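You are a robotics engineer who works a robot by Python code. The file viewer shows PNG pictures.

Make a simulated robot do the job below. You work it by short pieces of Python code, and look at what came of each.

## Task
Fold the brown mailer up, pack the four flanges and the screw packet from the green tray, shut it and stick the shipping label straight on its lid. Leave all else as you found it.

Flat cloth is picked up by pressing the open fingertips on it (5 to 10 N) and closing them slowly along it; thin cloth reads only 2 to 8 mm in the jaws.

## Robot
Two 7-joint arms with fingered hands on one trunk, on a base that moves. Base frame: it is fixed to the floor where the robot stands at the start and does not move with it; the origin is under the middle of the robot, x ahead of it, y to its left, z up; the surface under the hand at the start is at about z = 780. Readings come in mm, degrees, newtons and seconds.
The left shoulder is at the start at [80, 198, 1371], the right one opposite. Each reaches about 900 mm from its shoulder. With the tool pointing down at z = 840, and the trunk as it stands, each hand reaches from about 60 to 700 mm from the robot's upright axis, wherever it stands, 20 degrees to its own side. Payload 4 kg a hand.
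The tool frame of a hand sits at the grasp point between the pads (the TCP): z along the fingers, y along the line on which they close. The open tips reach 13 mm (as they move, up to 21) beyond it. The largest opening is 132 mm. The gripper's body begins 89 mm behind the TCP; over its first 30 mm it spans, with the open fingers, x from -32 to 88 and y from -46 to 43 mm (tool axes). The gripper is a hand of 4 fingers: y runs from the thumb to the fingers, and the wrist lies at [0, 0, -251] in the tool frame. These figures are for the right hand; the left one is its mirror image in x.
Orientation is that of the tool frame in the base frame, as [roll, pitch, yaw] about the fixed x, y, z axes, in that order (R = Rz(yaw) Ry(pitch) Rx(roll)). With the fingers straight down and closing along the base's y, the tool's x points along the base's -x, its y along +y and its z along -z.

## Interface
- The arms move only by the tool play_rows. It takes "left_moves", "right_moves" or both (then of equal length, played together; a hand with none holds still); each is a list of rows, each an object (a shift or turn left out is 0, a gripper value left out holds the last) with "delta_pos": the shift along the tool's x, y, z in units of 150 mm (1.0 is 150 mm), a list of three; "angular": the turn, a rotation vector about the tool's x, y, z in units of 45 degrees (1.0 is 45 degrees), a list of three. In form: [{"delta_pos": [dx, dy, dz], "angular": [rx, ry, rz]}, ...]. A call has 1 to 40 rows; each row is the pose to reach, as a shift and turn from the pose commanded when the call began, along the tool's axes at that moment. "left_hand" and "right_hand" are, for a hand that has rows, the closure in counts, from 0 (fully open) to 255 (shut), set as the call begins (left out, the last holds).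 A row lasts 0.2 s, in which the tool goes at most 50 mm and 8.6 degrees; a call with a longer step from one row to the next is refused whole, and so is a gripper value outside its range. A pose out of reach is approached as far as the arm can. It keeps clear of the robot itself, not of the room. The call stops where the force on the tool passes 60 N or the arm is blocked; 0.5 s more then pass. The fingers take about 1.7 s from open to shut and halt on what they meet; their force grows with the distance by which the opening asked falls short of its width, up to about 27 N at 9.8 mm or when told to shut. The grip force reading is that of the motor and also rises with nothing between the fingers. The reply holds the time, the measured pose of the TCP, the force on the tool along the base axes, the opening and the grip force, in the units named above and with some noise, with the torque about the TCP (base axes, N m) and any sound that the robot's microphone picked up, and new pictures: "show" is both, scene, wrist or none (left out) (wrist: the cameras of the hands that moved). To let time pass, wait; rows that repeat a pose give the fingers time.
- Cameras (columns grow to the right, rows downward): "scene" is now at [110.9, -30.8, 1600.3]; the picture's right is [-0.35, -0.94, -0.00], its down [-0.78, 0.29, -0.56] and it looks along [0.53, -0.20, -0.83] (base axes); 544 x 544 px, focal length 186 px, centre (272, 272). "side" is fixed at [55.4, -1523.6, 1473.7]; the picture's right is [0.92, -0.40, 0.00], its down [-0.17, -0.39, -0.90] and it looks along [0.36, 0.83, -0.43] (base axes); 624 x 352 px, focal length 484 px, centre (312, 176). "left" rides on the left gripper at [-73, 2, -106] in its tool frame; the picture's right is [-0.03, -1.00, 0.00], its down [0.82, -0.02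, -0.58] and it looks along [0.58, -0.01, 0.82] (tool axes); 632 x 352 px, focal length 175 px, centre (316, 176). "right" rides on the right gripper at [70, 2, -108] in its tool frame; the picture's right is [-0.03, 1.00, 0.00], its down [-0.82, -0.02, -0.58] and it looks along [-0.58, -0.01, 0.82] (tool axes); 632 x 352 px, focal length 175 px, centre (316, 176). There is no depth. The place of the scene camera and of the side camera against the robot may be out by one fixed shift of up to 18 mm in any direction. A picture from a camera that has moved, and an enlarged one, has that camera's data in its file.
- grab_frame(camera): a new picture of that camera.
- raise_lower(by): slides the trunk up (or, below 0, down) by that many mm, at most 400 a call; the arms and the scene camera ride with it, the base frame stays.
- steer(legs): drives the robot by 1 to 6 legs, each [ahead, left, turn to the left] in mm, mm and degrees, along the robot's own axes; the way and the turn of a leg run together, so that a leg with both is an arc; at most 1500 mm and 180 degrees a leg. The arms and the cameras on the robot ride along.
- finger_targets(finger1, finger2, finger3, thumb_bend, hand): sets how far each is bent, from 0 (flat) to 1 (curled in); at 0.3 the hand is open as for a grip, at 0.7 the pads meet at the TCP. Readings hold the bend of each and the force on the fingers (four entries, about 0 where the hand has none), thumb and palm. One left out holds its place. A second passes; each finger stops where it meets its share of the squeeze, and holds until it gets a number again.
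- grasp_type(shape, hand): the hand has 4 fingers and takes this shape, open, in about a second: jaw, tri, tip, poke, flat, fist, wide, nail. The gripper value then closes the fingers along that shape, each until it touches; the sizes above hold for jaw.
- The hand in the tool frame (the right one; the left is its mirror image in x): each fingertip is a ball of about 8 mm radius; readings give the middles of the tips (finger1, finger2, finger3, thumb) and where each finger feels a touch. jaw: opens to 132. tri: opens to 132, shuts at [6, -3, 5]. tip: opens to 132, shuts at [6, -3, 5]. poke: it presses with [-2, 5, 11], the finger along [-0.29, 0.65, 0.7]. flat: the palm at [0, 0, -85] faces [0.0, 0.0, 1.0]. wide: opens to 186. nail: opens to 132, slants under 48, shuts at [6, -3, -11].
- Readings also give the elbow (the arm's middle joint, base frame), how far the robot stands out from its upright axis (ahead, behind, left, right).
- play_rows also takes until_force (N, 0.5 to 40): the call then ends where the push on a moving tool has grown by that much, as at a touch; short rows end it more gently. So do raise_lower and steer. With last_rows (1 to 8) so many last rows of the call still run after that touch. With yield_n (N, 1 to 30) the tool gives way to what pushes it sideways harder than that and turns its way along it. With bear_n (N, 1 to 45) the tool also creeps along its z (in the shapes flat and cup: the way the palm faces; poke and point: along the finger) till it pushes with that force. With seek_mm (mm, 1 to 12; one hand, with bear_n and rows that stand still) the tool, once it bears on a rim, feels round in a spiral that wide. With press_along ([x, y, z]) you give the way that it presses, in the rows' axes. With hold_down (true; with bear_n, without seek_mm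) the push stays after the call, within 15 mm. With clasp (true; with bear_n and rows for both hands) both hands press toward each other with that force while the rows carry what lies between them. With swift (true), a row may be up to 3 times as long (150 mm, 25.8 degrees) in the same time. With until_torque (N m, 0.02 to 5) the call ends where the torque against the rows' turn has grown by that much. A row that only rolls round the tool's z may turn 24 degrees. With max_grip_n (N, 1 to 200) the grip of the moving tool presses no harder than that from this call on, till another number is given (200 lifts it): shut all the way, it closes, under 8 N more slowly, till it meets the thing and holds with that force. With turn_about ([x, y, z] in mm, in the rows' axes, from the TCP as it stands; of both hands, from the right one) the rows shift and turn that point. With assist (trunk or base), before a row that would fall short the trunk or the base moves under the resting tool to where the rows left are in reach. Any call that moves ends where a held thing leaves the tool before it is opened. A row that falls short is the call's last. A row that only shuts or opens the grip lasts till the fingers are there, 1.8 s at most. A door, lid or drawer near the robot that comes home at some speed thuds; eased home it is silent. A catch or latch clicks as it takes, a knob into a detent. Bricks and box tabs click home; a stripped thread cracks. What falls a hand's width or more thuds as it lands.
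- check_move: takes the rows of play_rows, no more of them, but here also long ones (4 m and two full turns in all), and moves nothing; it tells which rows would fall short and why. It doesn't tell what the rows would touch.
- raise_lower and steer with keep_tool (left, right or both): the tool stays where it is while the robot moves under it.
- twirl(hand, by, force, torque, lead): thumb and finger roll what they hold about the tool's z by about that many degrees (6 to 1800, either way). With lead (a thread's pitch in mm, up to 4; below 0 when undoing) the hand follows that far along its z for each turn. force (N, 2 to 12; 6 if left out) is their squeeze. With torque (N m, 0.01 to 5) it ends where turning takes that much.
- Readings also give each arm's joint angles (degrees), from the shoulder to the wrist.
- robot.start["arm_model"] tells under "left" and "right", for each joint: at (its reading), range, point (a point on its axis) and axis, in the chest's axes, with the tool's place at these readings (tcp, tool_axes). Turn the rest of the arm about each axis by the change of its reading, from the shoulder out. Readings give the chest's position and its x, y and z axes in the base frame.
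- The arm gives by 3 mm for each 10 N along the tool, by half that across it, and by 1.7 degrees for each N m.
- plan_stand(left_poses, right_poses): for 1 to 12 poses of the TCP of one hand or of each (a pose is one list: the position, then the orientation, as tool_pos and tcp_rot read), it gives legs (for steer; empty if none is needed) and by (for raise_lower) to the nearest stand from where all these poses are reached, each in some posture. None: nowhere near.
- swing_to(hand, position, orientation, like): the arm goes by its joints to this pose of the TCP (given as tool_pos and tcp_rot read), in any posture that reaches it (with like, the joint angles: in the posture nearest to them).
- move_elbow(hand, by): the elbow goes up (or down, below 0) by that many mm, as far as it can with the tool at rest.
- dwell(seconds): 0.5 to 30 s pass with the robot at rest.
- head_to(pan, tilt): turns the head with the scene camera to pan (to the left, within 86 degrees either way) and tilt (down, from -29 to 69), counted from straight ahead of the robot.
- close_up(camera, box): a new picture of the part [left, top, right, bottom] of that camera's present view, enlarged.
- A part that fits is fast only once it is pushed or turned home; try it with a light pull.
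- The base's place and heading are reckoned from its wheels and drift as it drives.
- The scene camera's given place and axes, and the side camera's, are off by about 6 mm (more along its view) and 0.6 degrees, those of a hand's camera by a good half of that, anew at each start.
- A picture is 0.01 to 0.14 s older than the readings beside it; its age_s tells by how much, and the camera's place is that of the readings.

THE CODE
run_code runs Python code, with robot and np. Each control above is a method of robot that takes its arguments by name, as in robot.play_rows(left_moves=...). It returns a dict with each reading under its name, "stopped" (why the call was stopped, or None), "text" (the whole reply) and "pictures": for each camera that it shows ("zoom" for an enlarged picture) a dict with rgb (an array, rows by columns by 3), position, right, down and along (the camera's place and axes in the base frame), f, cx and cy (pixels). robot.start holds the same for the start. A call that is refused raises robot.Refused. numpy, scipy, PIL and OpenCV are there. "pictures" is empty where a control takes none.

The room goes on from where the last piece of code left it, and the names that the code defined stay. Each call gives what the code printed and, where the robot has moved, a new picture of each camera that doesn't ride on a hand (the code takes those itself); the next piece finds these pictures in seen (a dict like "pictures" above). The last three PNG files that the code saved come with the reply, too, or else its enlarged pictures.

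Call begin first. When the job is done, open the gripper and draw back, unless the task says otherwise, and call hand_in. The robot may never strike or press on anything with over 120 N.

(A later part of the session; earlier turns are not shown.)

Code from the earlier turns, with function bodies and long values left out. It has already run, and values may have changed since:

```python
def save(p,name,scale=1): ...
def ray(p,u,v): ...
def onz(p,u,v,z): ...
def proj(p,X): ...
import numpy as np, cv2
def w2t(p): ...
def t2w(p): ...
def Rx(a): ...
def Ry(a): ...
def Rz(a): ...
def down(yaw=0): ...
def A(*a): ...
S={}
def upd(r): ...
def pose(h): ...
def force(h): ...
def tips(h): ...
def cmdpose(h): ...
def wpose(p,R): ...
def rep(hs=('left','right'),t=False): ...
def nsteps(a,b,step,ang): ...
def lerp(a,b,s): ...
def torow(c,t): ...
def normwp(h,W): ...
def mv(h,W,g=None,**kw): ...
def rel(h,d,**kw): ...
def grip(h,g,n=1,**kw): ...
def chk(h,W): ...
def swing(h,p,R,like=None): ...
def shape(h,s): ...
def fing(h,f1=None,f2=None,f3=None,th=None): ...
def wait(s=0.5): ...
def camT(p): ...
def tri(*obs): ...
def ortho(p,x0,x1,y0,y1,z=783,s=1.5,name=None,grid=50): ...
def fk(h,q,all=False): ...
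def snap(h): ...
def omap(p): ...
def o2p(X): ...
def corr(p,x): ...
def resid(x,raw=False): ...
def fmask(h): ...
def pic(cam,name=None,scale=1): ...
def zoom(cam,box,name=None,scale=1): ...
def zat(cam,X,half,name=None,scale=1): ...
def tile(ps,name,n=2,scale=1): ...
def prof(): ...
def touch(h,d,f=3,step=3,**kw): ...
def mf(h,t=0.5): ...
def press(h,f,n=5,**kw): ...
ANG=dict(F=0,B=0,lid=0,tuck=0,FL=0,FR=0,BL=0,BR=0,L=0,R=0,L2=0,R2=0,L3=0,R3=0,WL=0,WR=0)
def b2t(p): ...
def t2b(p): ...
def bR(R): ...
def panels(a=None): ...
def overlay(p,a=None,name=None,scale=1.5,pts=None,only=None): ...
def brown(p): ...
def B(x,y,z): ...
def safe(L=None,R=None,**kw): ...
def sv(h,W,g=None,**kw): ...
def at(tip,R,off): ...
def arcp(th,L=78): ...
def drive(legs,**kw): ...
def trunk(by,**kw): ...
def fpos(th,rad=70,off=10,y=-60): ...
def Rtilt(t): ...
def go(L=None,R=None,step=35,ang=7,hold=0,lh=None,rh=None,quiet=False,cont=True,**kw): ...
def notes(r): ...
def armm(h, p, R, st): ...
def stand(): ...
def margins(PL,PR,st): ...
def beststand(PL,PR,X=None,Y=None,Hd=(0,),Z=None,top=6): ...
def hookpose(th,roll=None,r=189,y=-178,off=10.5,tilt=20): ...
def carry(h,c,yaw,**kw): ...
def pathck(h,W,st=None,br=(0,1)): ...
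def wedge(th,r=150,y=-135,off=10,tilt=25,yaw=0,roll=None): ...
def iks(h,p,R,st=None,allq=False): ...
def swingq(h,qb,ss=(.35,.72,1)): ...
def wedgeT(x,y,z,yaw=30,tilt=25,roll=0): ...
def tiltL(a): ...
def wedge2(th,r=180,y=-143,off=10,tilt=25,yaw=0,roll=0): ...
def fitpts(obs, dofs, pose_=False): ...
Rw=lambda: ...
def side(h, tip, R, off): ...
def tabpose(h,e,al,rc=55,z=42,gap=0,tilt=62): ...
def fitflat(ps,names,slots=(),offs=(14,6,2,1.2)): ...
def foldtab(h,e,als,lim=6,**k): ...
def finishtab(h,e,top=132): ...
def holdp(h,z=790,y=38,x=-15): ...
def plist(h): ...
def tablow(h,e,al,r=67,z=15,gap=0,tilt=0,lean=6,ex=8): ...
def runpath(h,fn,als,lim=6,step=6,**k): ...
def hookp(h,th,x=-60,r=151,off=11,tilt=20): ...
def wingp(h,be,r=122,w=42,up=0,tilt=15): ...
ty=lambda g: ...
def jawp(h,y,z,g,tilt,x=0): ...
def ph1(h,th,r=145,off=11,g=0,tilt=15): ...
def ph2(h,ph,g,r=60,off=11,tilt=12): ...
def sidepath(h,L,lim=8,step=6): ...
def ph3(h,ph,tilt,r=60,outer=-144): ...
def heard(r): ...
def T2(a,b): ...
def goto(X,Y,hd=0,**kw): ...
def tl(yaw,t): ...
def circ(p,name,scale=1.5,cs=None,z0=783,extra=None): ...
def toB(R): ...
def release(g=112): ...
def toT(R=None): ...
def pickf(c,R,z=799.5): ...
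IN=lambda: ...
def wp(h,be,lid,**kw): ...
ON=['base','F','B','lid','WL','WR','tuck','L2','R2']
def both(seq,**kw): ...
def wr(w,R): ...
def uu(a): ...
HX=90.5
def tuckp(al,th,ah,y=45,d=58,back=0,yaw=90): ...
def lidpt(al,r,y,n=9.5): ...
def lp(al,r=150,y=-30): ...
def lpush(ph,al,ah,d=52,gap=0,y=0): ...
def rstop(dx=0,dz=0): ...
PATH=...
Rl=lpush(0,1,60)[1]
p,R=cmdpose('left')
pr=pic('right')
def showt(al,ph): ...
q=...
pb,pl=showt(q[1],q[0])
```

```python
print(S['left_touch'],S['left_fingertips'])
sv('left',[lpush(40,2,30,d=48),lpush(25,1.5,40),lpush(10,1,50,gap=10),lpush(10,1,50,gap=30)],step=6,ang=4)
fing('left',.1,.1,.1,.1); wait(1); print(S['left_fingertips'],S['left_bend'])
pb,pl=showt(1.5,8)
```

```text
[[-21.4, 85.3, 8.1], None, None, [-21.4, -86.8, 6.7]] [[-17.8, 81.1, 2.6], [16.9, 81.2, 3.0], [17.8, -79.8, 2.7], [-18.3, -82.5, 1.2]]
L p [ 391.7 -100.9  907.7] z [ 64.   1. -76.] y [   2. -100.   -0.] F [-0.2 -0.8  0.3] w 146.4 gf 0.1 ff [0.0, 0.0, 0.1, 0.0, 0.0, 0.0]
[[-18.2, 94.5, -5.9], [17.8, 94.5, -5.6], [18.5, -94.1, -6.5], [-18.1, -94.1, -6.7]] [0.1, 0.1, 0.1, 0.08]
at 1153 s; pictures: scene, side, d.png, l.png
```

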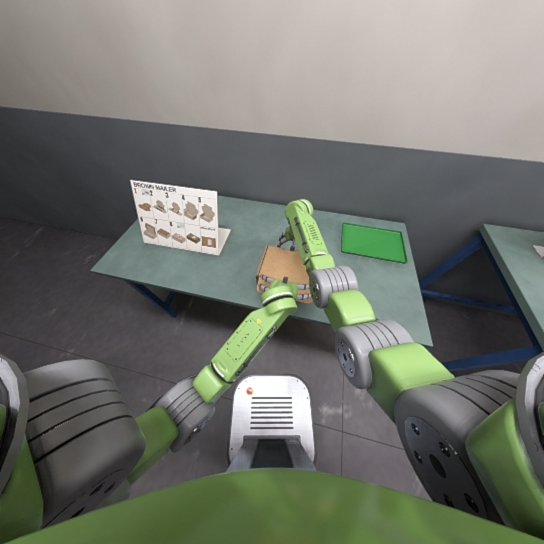

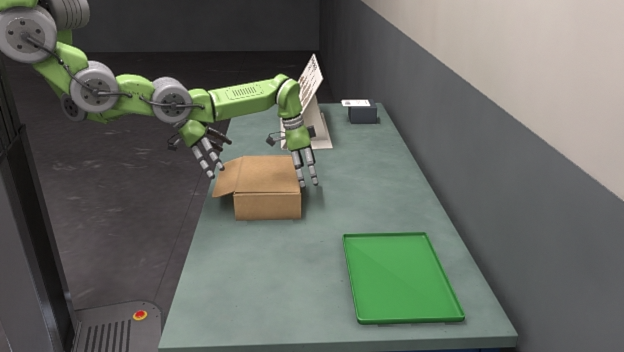

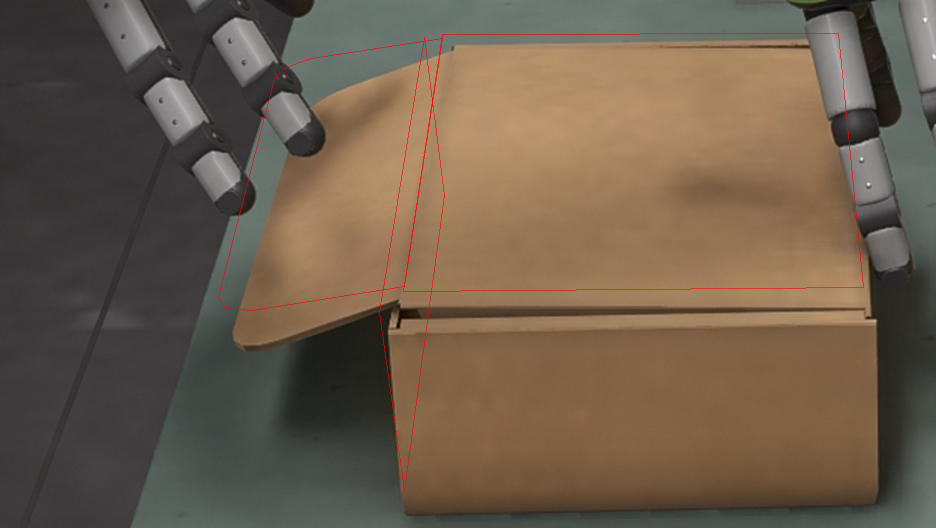

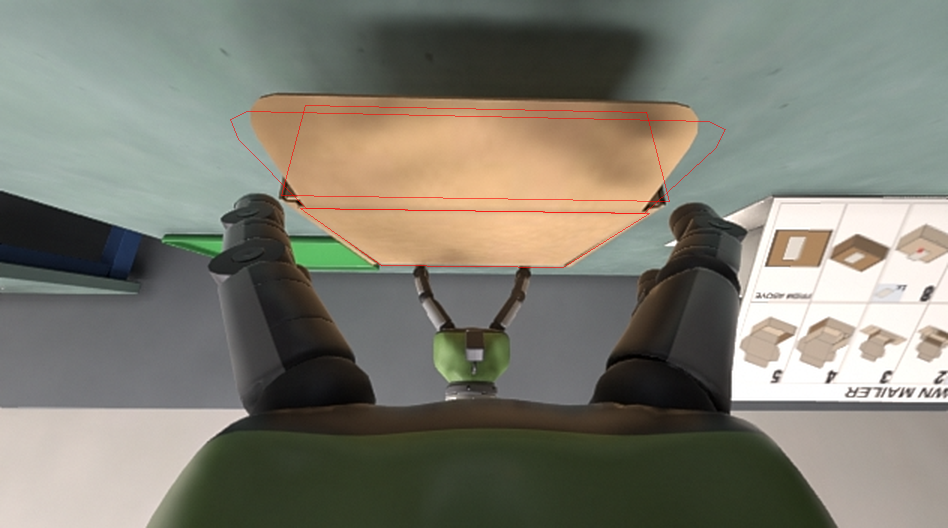

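```python
def lpush(ph,al,ah,d=57,gap=0,y=0):
    f=np.radians(ph); t=A(-np.cos(f),0,-np.sin(f)); n=A(-np.sin(f),0,np.cos(f))
    P=A(HX,y,860.5)+174*uu(al)+d*t+(9+gap)*n
    return at(b2t(P),bR(Ry(-(90-ah))@down(180)),(-18,0,-6))
PATH=[(20,1.8,55),(30,2,47),(40,2.6,38),(50,3.8,29),(58,5.6,21),(65,8.2,14),(69,11.5,10)]
sv('left',[lpush(18,1.8,56,gap=12)],step=10)
for q in PATH:
    r=sv('left',[lpush(*q)],step=4,ang=3,quiet=True); heard(r); print(q,force('left'),force('right'),S['left_finger forces'],S['left_touch'])
    if np.linalg.norm(force('left'))>16: break
wait(.5); print(S['left_fingertips'])
pb,pl=showt(q[1],q[0])
```

```text
L p [ 396.2 -100.   874.1] z [ 56.   1. -83.] y [   2. -100.   -0.] F [-0.6  0.4  0.5] w 173.4 gf 0.0 ff [0.0, 0.0, 0.1, 0.0, 0.1, 0.0]
(20, 1.8, 55) [0.2 0.7 0.4] [ 1.3 -0.9 -0.2] [0.3, 0.0, 0.1, 0.0, 0.1, 0.1] [[-21.4, 85.3, 8.1], None, None, [-21.4, -86.8, 6.7]]
(30, 2, 47) [-1.3  0.5  2. ] [2.  0.2 0.8] [1.7, 0.0, 0.0, 0.0, 0.8, 0.0] [[-20.0, 94.8, -0.1], None, None, [-20.9, -93.7, 1.0]]
(40, 2.6, 38) [-1.3  1.9  2.8] [ 2.1 -0.7 -0.2] [2.0, 0.0, 0.0, 0.0, 0.7, 0.0] [[-20.3, 95.0, -1.2], None, None, [-20.1, -95.4, -1.0]]
(50, 3.8, 29) [-4.7 -0.5  1.9] [2.1 1.6 1.5] [4.3, 0.1, 0.0, 0.0, 0.8, 0.1] [[-20.2, 94.2, -1.2], None, None, [-20.4, -96.1, -0.4]]
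(58, 5.6, 21) [-6.6 -1.1  1.8] [ 3.2 -0.3  0.2] [4.0, 0.1, 0.0, 0.0, 1.5, 0.0] [[-21.7, 93.0, 0.9], None, None, [-20.1, -95.9, -2.1]]
(65, 8.2, 14) [-4.9 -0.6  2.2] [3.9 2.  0.3] [2.3, 0.1, 0.1, 0.0, 2.2, 0.1] [[-20.4, 96.9, -2.1], None, None, [-20.0, -95.1, -1.6]]
(69, 11.5, 10) [-3.8  1.4  0.7] [3.1 0.3 0.1] [2.7, 0.1, 0.1, 0.0, 1.7, 0.1] [[-22.3, 100.2, -4.7], None, None, [-21.7, -96.5, -3.2]]
[[-18.6, 100.0, -10.4], [17.8, 94.5, -5.6], [18.5, -94.1, -6.5], [-16.9, -96.1, -9.2]]
at 1163 s; pictures: scene, side, d.png, l.png
```

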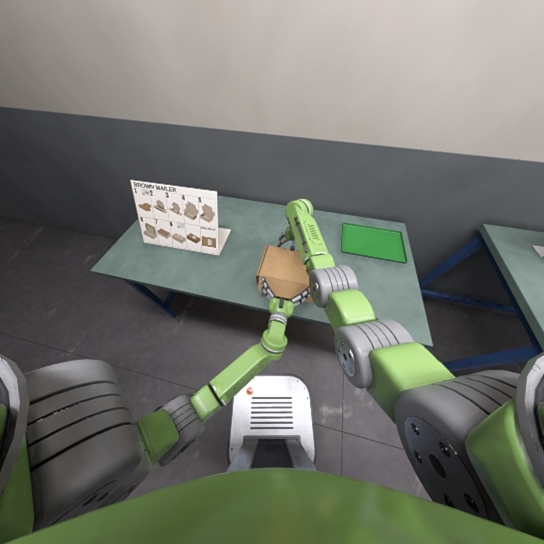

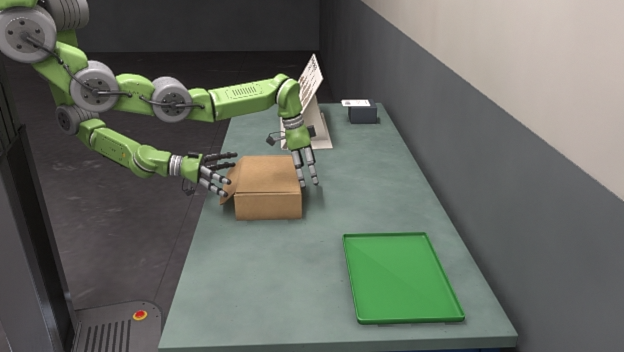

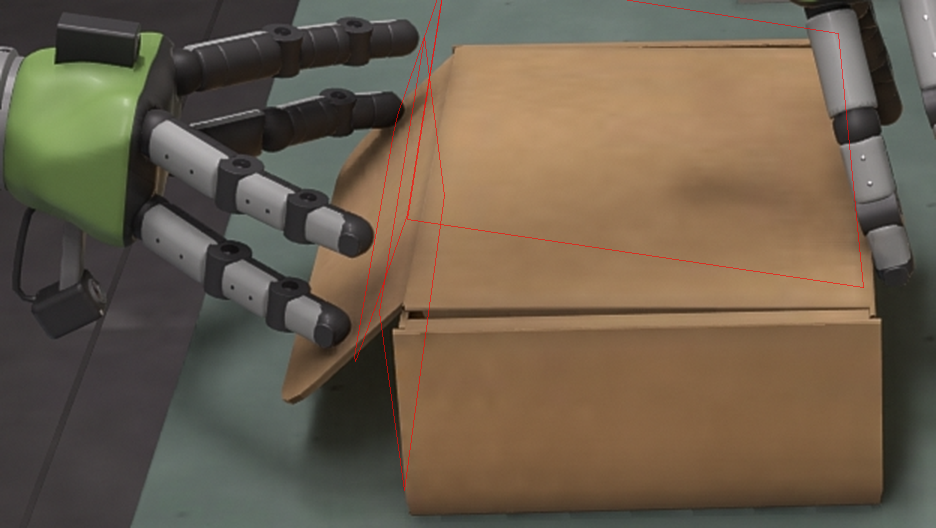

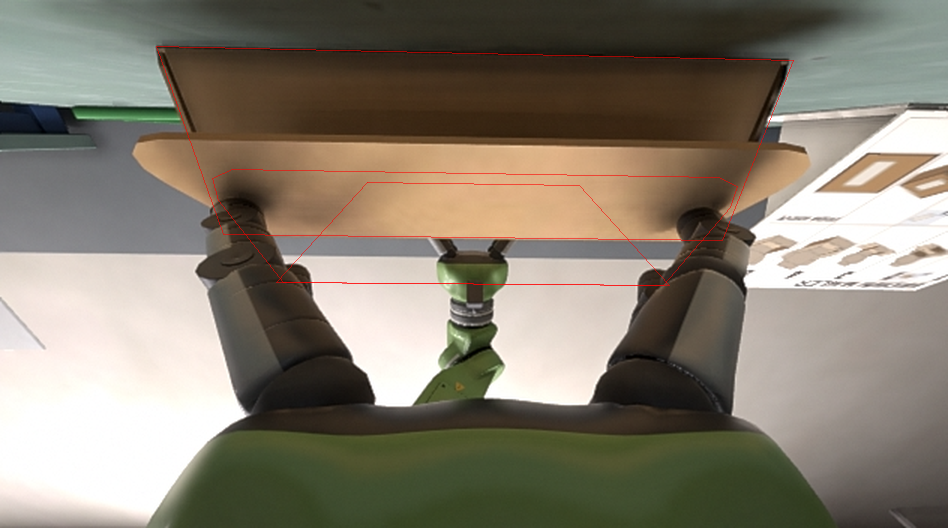

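```python
sv('left',[lpush(45,1.5,20,d=40,gap=3),lpush(25,1.5,30,d=50,gap=12),lpush(20,1.5,35,d=70,gap=45)],step=6,ang=4)
rep('right')
W=[tuckp(1.5,22,10,y=10,back=50),tuckp(1.5,22,10,y=10),tuckp(20,22,15,y=10),tuckp(42,25,20,y=10),tuckp(42,55,0,y=10),tuckp(42,92,-20,y=10),tuckp(42,62,-10,y=10,back=50)]
pathck('left',W)
pb,pl=showt(1.5,20)
```

```text
L p [ 367.2 -101.4  901.7] z [ 82.   1. -57.] y [   1. -100.    0.] F [ 0.7 -0.4  0. ] w 172.9 gf 0.0 ff [0.0, 0.0, 0.1, 0.0, 0.0, 0.1]
R p [639.9 -97.1 862.9] z [ 26.   1. -97.] y [ -2. 100.  -0.] F [ 2.3 -1.2  1.3] w 131.8 gf 0.1 ff [0.6, 0.1, 0.0, 0.0, 1.1, 0.0]
[330. -92. 854.]   21 [-61 -45  41  77  74  55  88] |   21 [-61 -45  41  77 -76 -55 -63]
[379. -91. 845.]   24 [-52 -41  49  64  72  45  95] |   24 [-52 -41  49  64 -85 -45 -62]
[386. -91. 919.]   23 [-50 -40  41  91 104  47  56] |   23 [-50 -40  41  91 -52 -47 -99]
[423. -90. 995.]   19 [-45 -46  65  85 123  54  31] |   19 [ -45  -46   65   85  -29  -54 -121]
[421. -90. 964.]   21 [-47 -37  45  81  77  39  83] |   21 [-47 -37  45  81 -83 -39 -76]
[441. -90. 931.]   12 [-43 -20  33  54  21  60 128] |   12 [ -43  -20   33   54 -127  -60  -20]
[374. -91. 948.]   25 [-53 -41  44  73  47  54 106] |   25 [ -53  -41   44   73 -105  -54  -45]
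at 1167 s; pictures: scene, side, d.png, l.png
```

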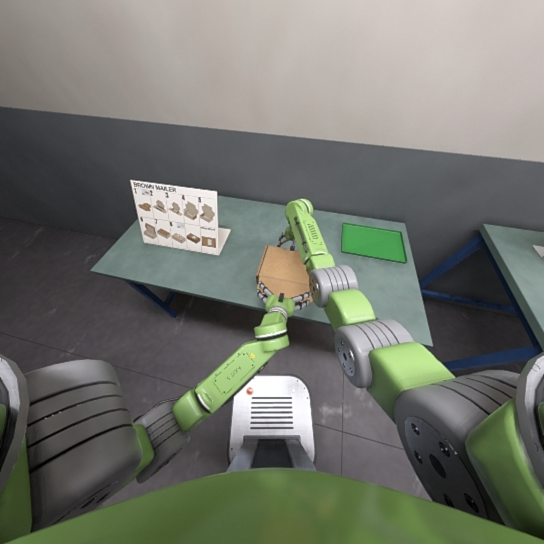

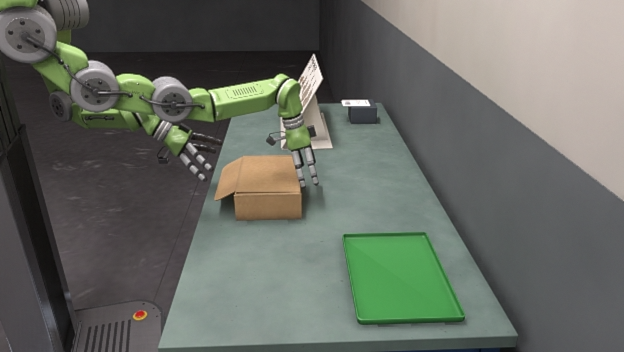

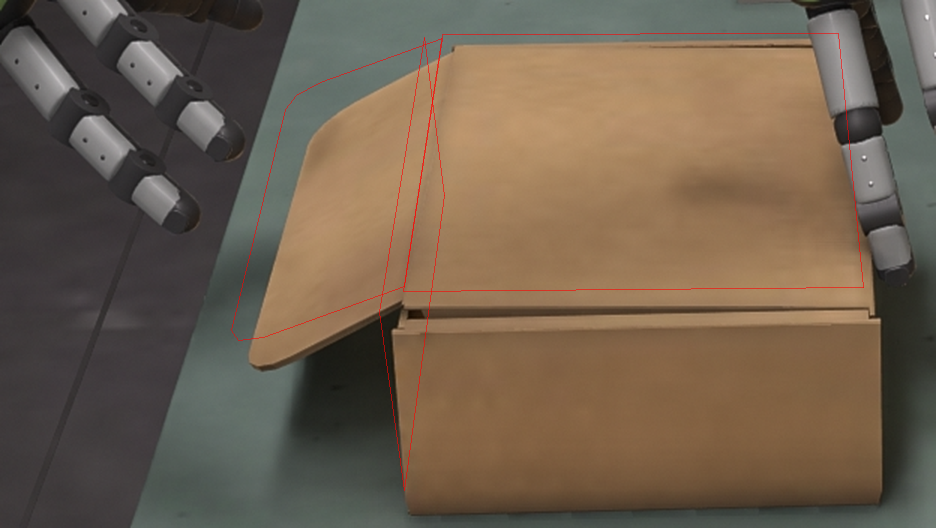

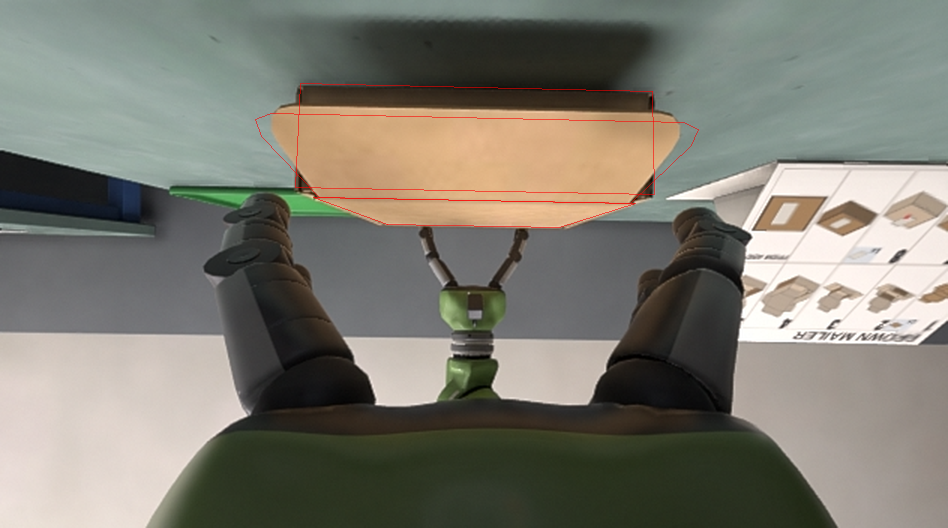

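```python
shape('left','jaw'); grip('left',190,3)
def lt(x,z,ah,y=10): return at(B(x,y,z),bR(Ry(-(90-ah))@down(90)),(0,0,5))
p,R=cmdpose('left')
sv('left',[(A(345,-90,905),lerp((p,R),lt(0,0,25),.5)[1]),lt(-185,890,22),lt(-185,860,14)],step=15)
pl=pic('left'); overlay(pl,{'lid':89,'tuck':29.5},name='l.png',only=['lid','tuck','F'],scale=1.5)
r=sv('left',[lt(-131,847,14)],step=5,until_force=2)
if not r['stopped']: r=sv('left',[lt(-130,865,12),lt(-130,890,8)],step=4,ang=3,hold=2)
print(S['left_finger forces'])
ANG.update(lid=90.5-11,tuck=28)
pb=zat('side',B(-80,-60,870),110); overlay(pb,name='d.png',only=['lid','tuck','F'])
pl=pic('left'); overlay(pl,name='l2.png',only=['lid','tuck','F'],scale=1.5)
```

```text
L p [ 367.4 -101.5  901.7] z [ 82.   1. -57.] y [   2. -100.   -0.] F [-0.3 -0.3  0.3] w 33.0 gf 0.1 ff [0.0, 0.0, 0.0, 0.0, 0.0, 0.1]
L p [330.3 -90.6 860.6] z [ 97.   2. -24.] y [-24.  -1. -97.] F [-0.2  0.2 -0.7] w 33.4 gf 0.0 ff [0.0, 0.0, 0.0, 0.0, 0.0, 0.0]
L p [383.6 -91.1 848.3] z [ 97.   2. -24.] y [-24.  -1. -97.] F [0.6 0.1 1.1] w 33.4 gf 0.2 ff [0.1, 0.1, 0.0, 0.1, 0.0, 0.0]
L p [385.7 -89.3 889.9] z [ 99.   2. -14.] y [-14.  -0. -99.] F [0.6 0.2 0. ] w 33.4 gf 0.0 ff [0.0, 0.1, 0.0, 0.1, 0.0, 0.0]
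[0.0, 0.1, 0.0, 0.1, 0.0, 0.0]
at 1181 s; pictures: scene, side, l.png, d.png, l2.png
```

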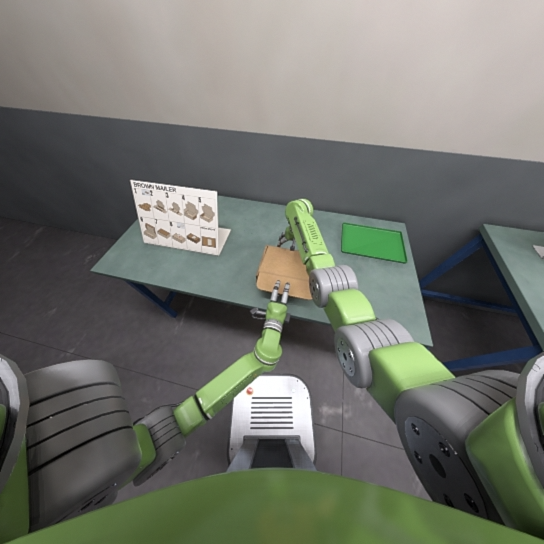

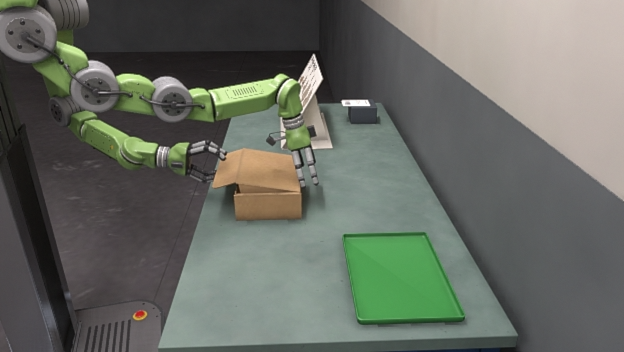

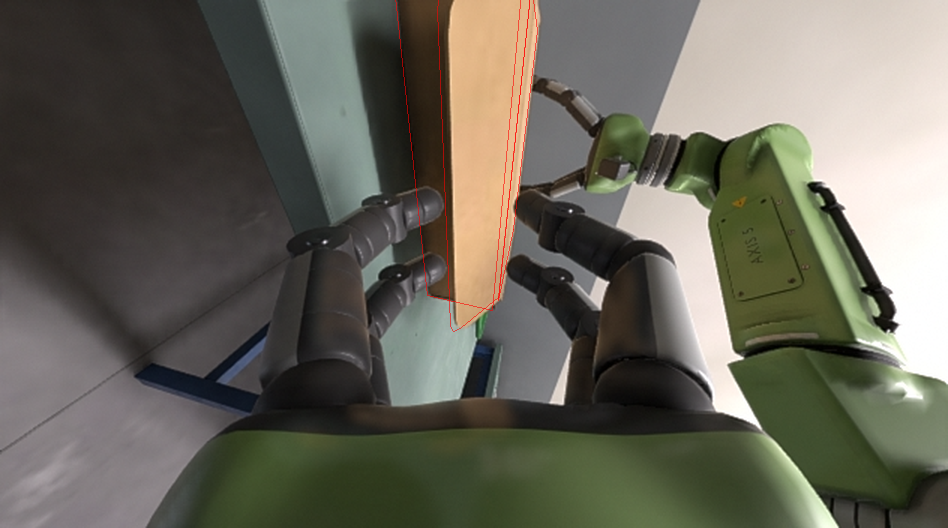

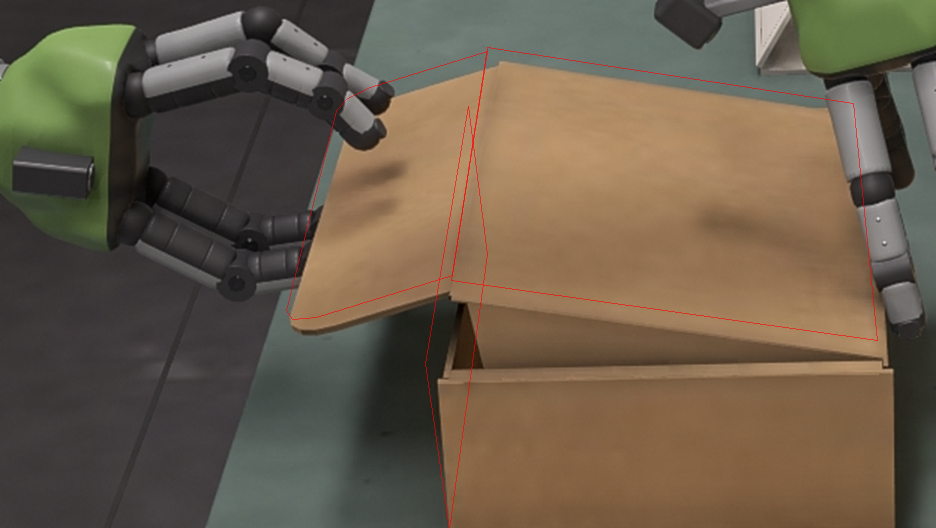

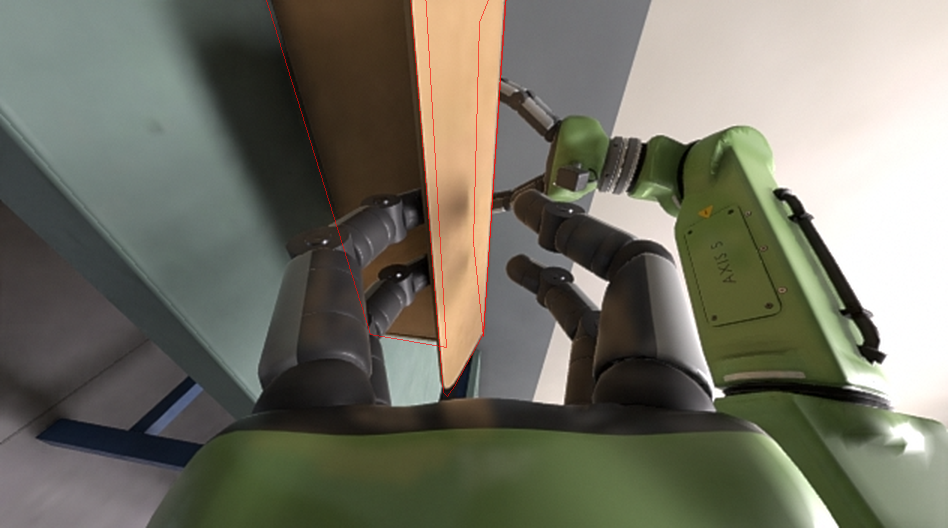

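```python
Y=10
sv('left',[tuckp(11,28,-3,y=Y,d=57)],step=4,ang=3)
grip('left',255,4,max_grip_n=15)
sv('left',[tuckp(20,29,2,y=Y,d=57),tuckp(30,30,5,y=Y,d=57),tuckp(40,32,8,y=Y,d=57)],step=7,ang=3); rep('right')
ANG.update(lid=90.5-40,tuck=32)
pb=zat('side',B(-20,-60,930),130); overlay(pb,name='d0.png',only=['lid','tuck','F'])
for th,ah in ((42,2),(54,-4),(66,-9)):
    sv('left',[tuckp(40.5,th,ah,y=Y,d=57)],step=4,ang=3); print('   right',force('right'))
ANG.update(lid=90.5-40.5,tuck=66); wait(.5)
pb=zat('side',B(-20,-60,930),130); overlay(pb,name='d.png',only=['lid','tuck','F'])
pl=pic('left'); overlay(pl,name='l2.png',only=['lid','tuck','F'],scale=1.5)
```

```text
L p [381.6 -91.2 875.6] z [100.   2.   5.] y [   5.    0. -100.] F [ 0.2  0.2 -0.7] w 33.4 gf 0.1 ff [0.1, 0.1, 0.0, 0.1, 0.1, 0.0]
L p [381.8 -91.2 875.7] z [100.   2.   5.] y [   5.    0. -100.] F [ 1.6 -0.6  0.8] w 0.2 gf 15.2 ff [14.8, 12.1, 13.5, 0.0, 13.7, 0.1]
L p [417.2 -90.8 980. ] z [ 99.   2. -14.] y [-14.  -1. -99.] F [-0.9  0.8 -0.2] w 0.2 gf 15.2 ff [16.8, 12.9, 14.2, 0.0, 15.0, 0.0]
R p [638.7 -95.3 863.1] z [ 26.   1. -97.] y [ -2. 100.   0.] F [2.  0.1 0.3] w 130.9 gf 0.1 ff [0.5, 0.1, 0.0, 0.0, 1.1, 0.1]
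L p [415.8 -91.1 972.3] z [100.   2.  -3.] y [  -3.    0. -100.] F [-2.7 -0.5  1.1] w 0.2 gf 14.5 ff [16.6, 12.5, 14.8, 0.0, 15.3, 0.0]
   right [2.  0.4 0.2]
L p [416.  -90.3 960.5] z [100.   2.   8.] y [   8.   -0. -100.] F [-6.6  1.4  3. ] w 0.2 gf 15.1 ff [15.1, 12.7, 14.9, 0.0, 16.5, 0.0]
   right [ 3.   0.7 -0.2]
L p [420.8 -90.3 949.9] z [99.  2. 16.] y [ 16.   0. -99.] F [-7.5  1.   3.5] w 0.2 gf 14.6 ff [15.8, 12.2, 16.5, 0.1, 17.4, 0.0]
   right [ 4.8  0.7 -0.4]
at 1192 s; pictures: scene, side, d0.png, d.png, l2.png
```

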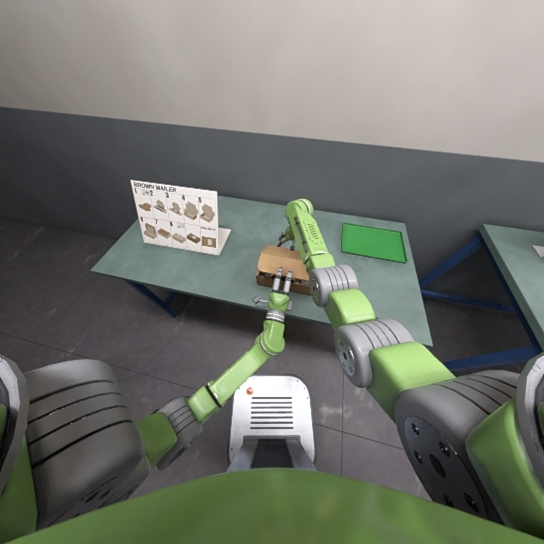

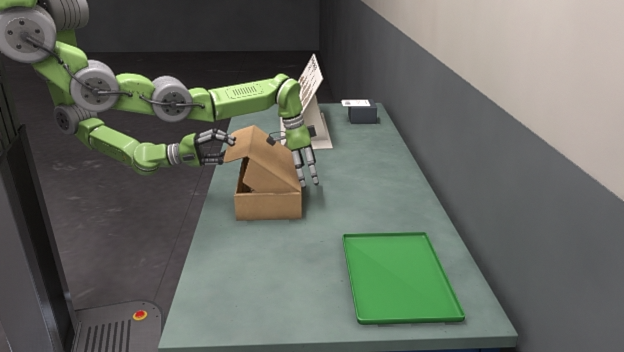

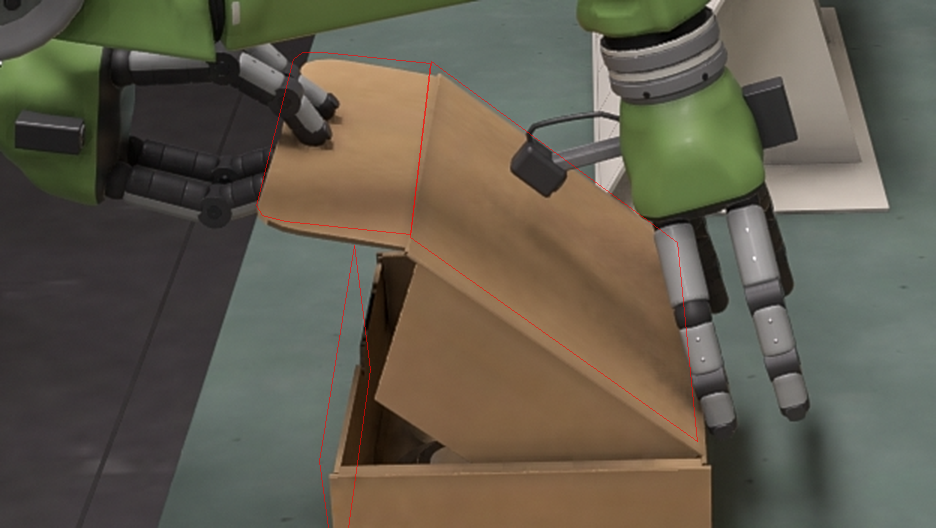

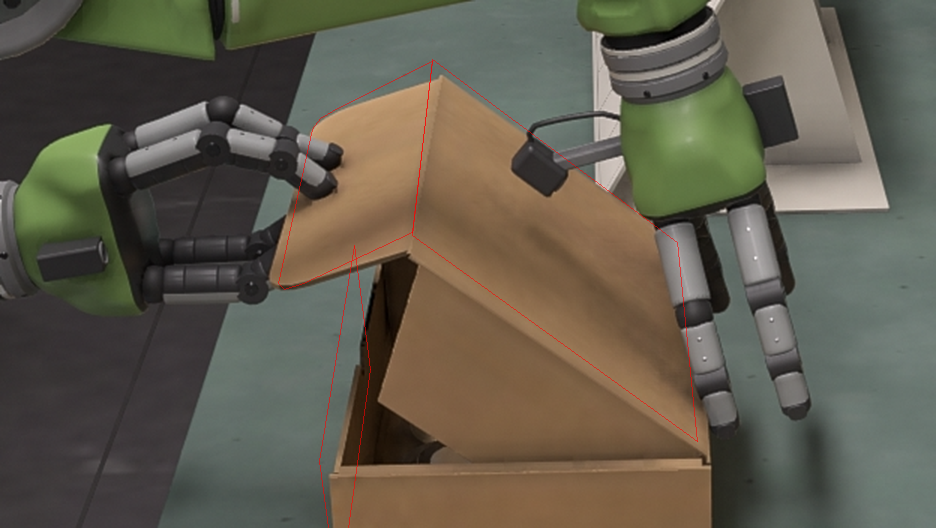

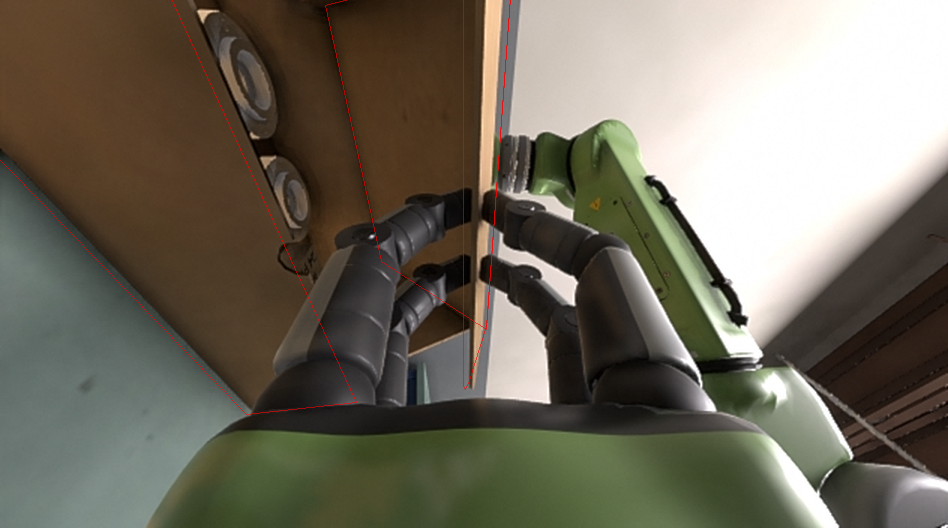

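```python
HX=92
for al_,th,ah in ((41,76,-13),(41.5,84,-16),(42,91,-19)):
    sv('left',[tuckp(al_,th,ah,y=Y,d=56)],step=4,ang=3); print('   right',force('right'))
ANG.update(lid=90.5-41,tuck=86); wait(.5)
pb=zat('side',B(-20,-60,930),130); overlay(pb,name='d.png',only=['lid','tuck','F'])
pl=pic('left'); overlay(pl,name='l2.png',only=['lid','tuck','F'],scale=1.5)
print(S['left_touch'],S['left_fingertips'])
```

```text
L p [428.8 -89.9 942.5] z [97.  2. 24.] y [ 24.   0. -97.] F [-7.3  2.   3.1] w 0.2 gf 14.9 ff [15.9, 12.6, 17.0, 0.0, 18.4, 0.1]
   right [ 7.  -0.9  0. ]
L p [434.5 -90.4 937.8] z [96.  2. 29.] y [ 29.   1. -96.] F [-6.4  1.7  2.8] w 0.2 gf 14.7 ff [16.1, 12.8, 17.6, 0.0, 18.2, 0.1]
   right [ 7.   0.1 -0.5]
L p [439.5 -90.8 934. ] z [94.  1. 34.] y [ 34.   1. -94.] F [-9.  -0.7  4.1] w 0.2 gf 14.9 ff [16.7, 12.1, 19.0, 0.0, 18.5, 0.0]
   right [ 7.1  0.1 -1.1]
[[-18.2, 2.0, 3.5], [17.2, 2.6, 3.6], [17.1, -3.5, 9.6], [-18.1, -2.0, 6.1]] [[-18.5, 6.6, 5.7], [17.2, 7.2, 4.9], [17.9, -7.7, 4.0], [-18.3, -7.3, 4.0]]
at 1196 s; pictures: scene, side, d.png, l2.png
```

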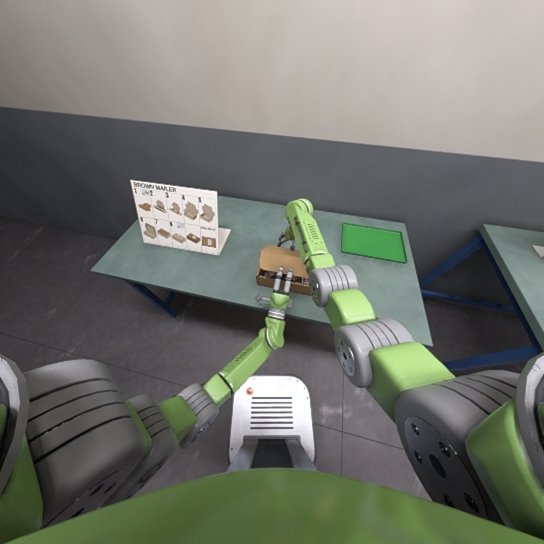

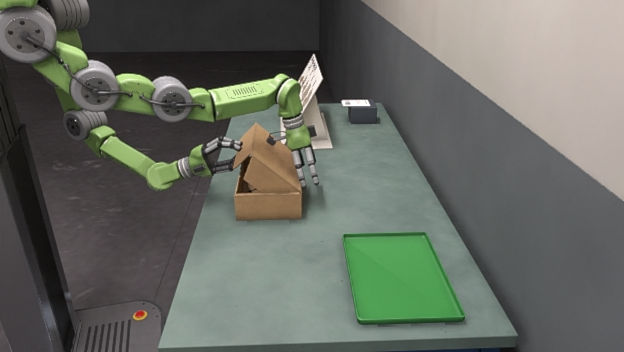

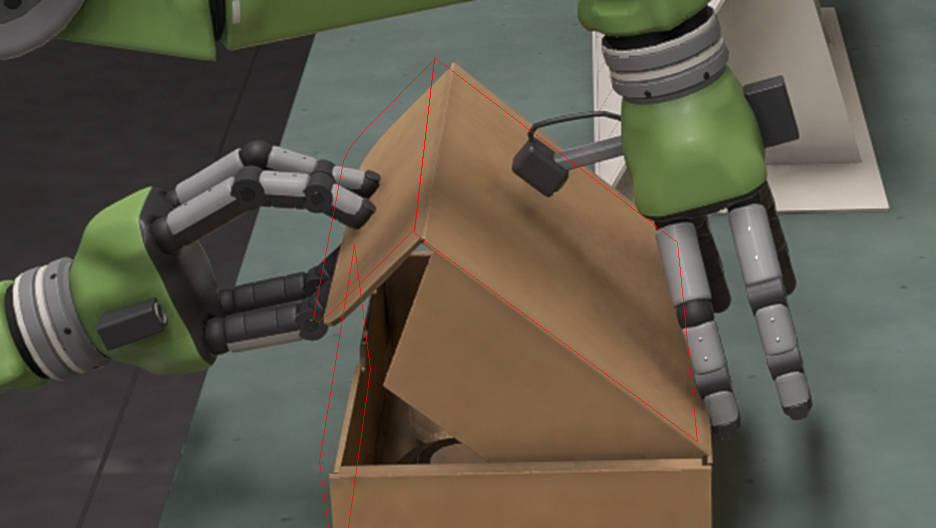

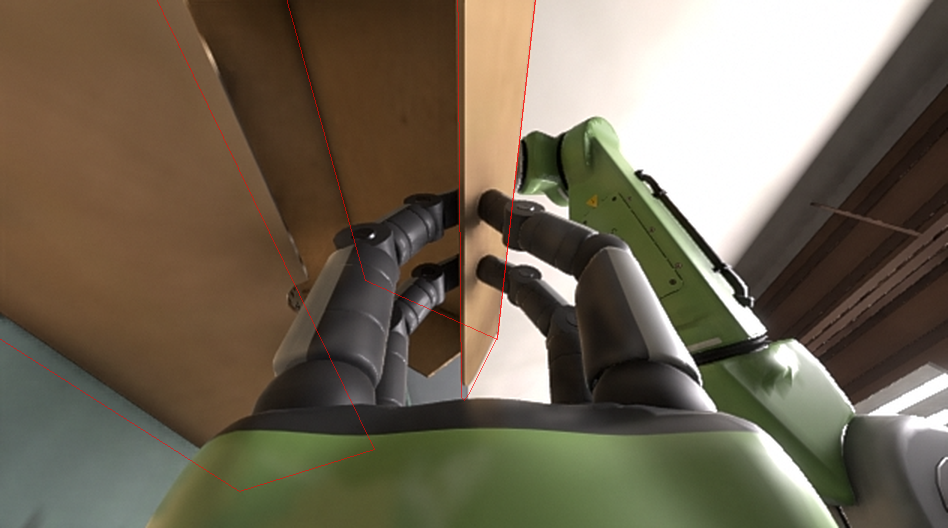

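```python
for al_,th,ah in ((42,97,-21),(42,103,-22)):
    sv('left',[tuckp(al_,th,ah,y=Y,d=56)],step=3,ang=3,hold=2); print('   right',force('right'),S['left_finger forces'])
ANG.update(lid=90.5-42,tuck=100)
pb=zat('side',B(-20,-60,930),130); overlay(pb,name='d0.png',only=['lid','tuck','F'])
sv('left',[tuckp(41,90,-20,y=Y,d=56),tuckp(39,76,-18,y=Y,d=56)],step=3,ang=3,hold=2); rep('right')
grip('left',190,3,max_grip_n=200); wait(.5)
ANG.update(lid=90.5-39,tuck=75)
pb=zat('side',B(-20,-60,930),130); overlay(pb,name='d.png',only=['lid','tuck','F'])
pl=pic('left'); overlay(pl,name='l2.png',only=['lid','tuck','F'],scale=1.5)
```

```text
L p [445.6 -90.  930.2] z [93.  2. 38.] y [ 38.   1. -93.] F [-6.9  2.2  5.3] w 0.2 gf 14.8 ff [16.8, 12.5, 19.8, 0.0, 18.5, 0.0]
   right [ 7.5 -0.2 -0.8] [16.8, 12.5, 19.8, 0.0, 18.5, 0.0]
L p [448.2 -90.7 929.8] z [92.  1. 38.] y [ 38.   1. -92.] F [-9.1  0.8  6.9] w 0.2 gf 15.3 ff [18.1, 14.0, 25.4, 0.1, 18.1, 0.0]
   right [ 7.4  0.8 -1.1] [18.1, 14.0, 25.4, 0.1, 18.1, 0.0]
L p [429.8 -89.7 931.9] z [95.  2. 30.] y [ 30.   0. -96.] F [-2.2 -2.9  2.3] w 0.2 gf 14.9 ff [16.4, 12.6, 15.1, 0.0, 16.8, 0.1]
R p [640.7 -95.1 862.9] z [ 26.   1. -97.] y [ -2. 100.   0.] F [5.4 0.3 0.8] w 131.5 gf 0.0 ff [2.4, 0.0, 0.1, 0.0, 2.9, 0.0]
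L p [431.6 -87.2 932. ] z [96.  3. 29.] y [ 29.   0. -96.] F [-0.2 -0.2  0.3] w 33.8 gf 0.1 ff [0.0, 0.0, 0.0, 0.0, 0.1, 0.0]
at 1203 s; pictures: scene, side, d0.png, d.png, l2.png
```

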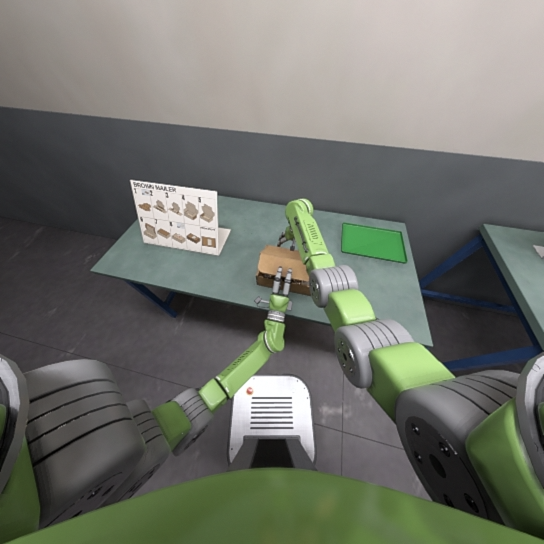

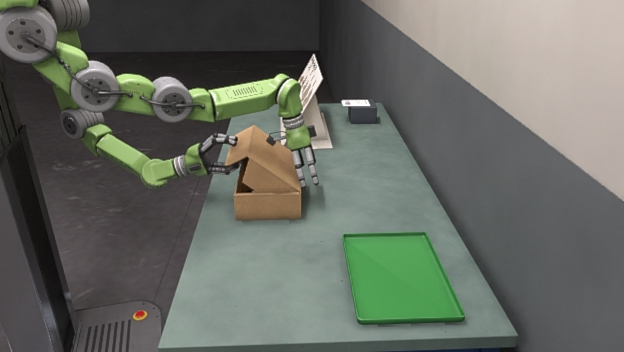

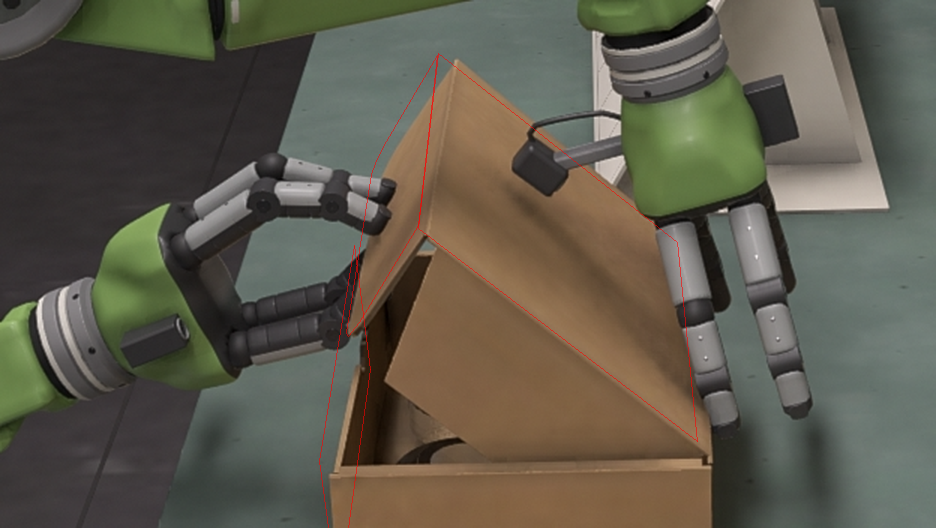

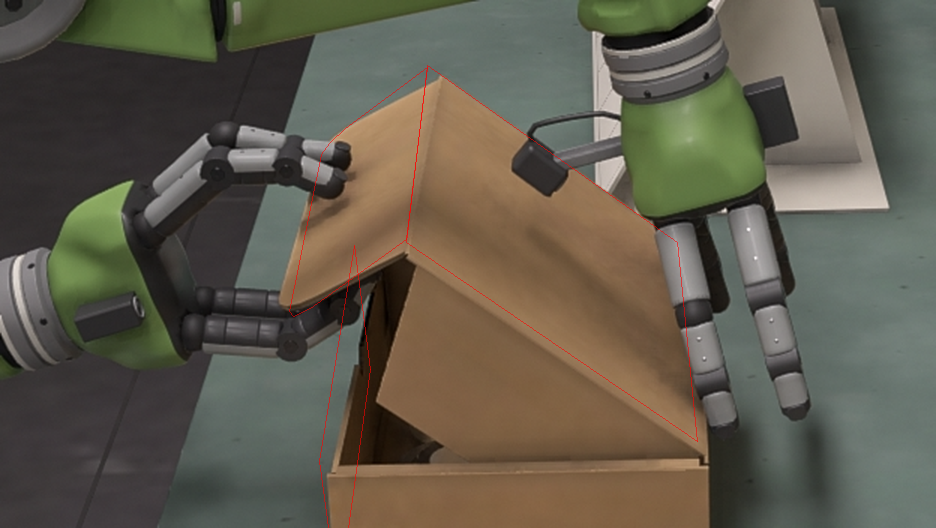

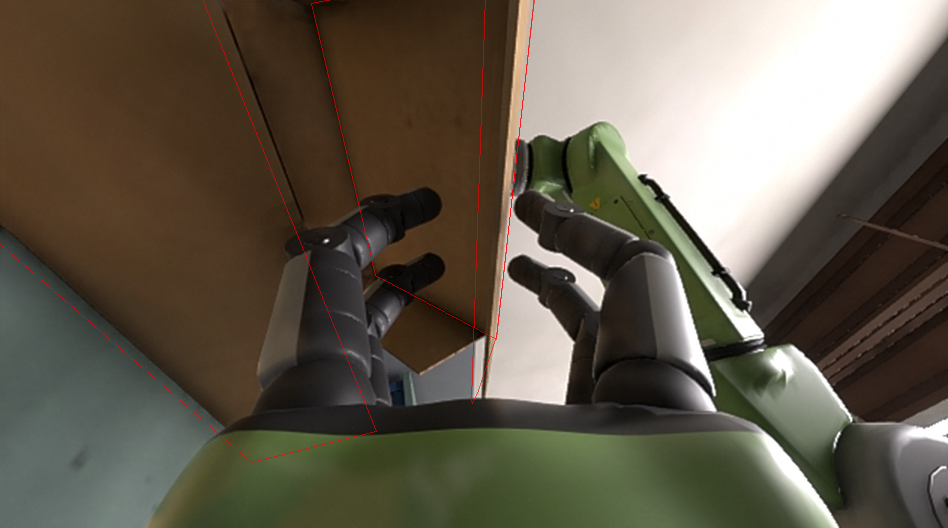

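```python
p,R=cmdpose('left')
sv('left',[(p-R[:,2]*45+A(0,0,4),R),(p-R[:,2]*45+A(-40,0,15),R)],step=8)
p,R=cmdpose('left'); Pn=lpush(26,39,32,gap=35)
sv('left',[(A(345,-95,965),lerp((p,R),Pn,.55)[1]),(Pn[0]+A(-25,0,0),Pn[1])],step=15)
fing('left',.1,.1,.1,.1); wait(1)
ANG.update(lid=90.5-39,tuck=65)
pl=pic('left'); overlay(pl,name='l2.png',only=['lid','tuck','F'],scale=2)
pb=zat('side',B(-20,-60,930),130); overlay(pb,name='d.png',only=['lid','tuck','F'])
print(S['left_fingertips'],S['left_joint angles'])
```

```text
L p [346.7 -88.9 934.7] z [96.  3. 29.] y [ 29.   0. -96.] F [-0.  -0.2 -0.3] w 33.9 gf 0.0 ff [0.0, 0.0, 0.1, 0.0, 0.0, 0.0]
L p [ 396.4 -101.8  996. ] z [ 85.   2. -53.] y [   2. -100.   -1.] F [ 0.2  0.4 -0.3] w 33.9 gf 0.0 ff [0.0, 0.0, 0.1, 0.0, 0.0, 0.0]
[[-18.1, 93.7, -4.4], [17.8, 95.3, -6.3], [17.2, -94.7, -6.5], [-17.8, -94.0, -5.9]] [-47.1, -28.5, 43.2, 106.2, -6.0, -83.8, -35.7]
at 1211 s; pictures: scene, side, l2.png, d.png
```

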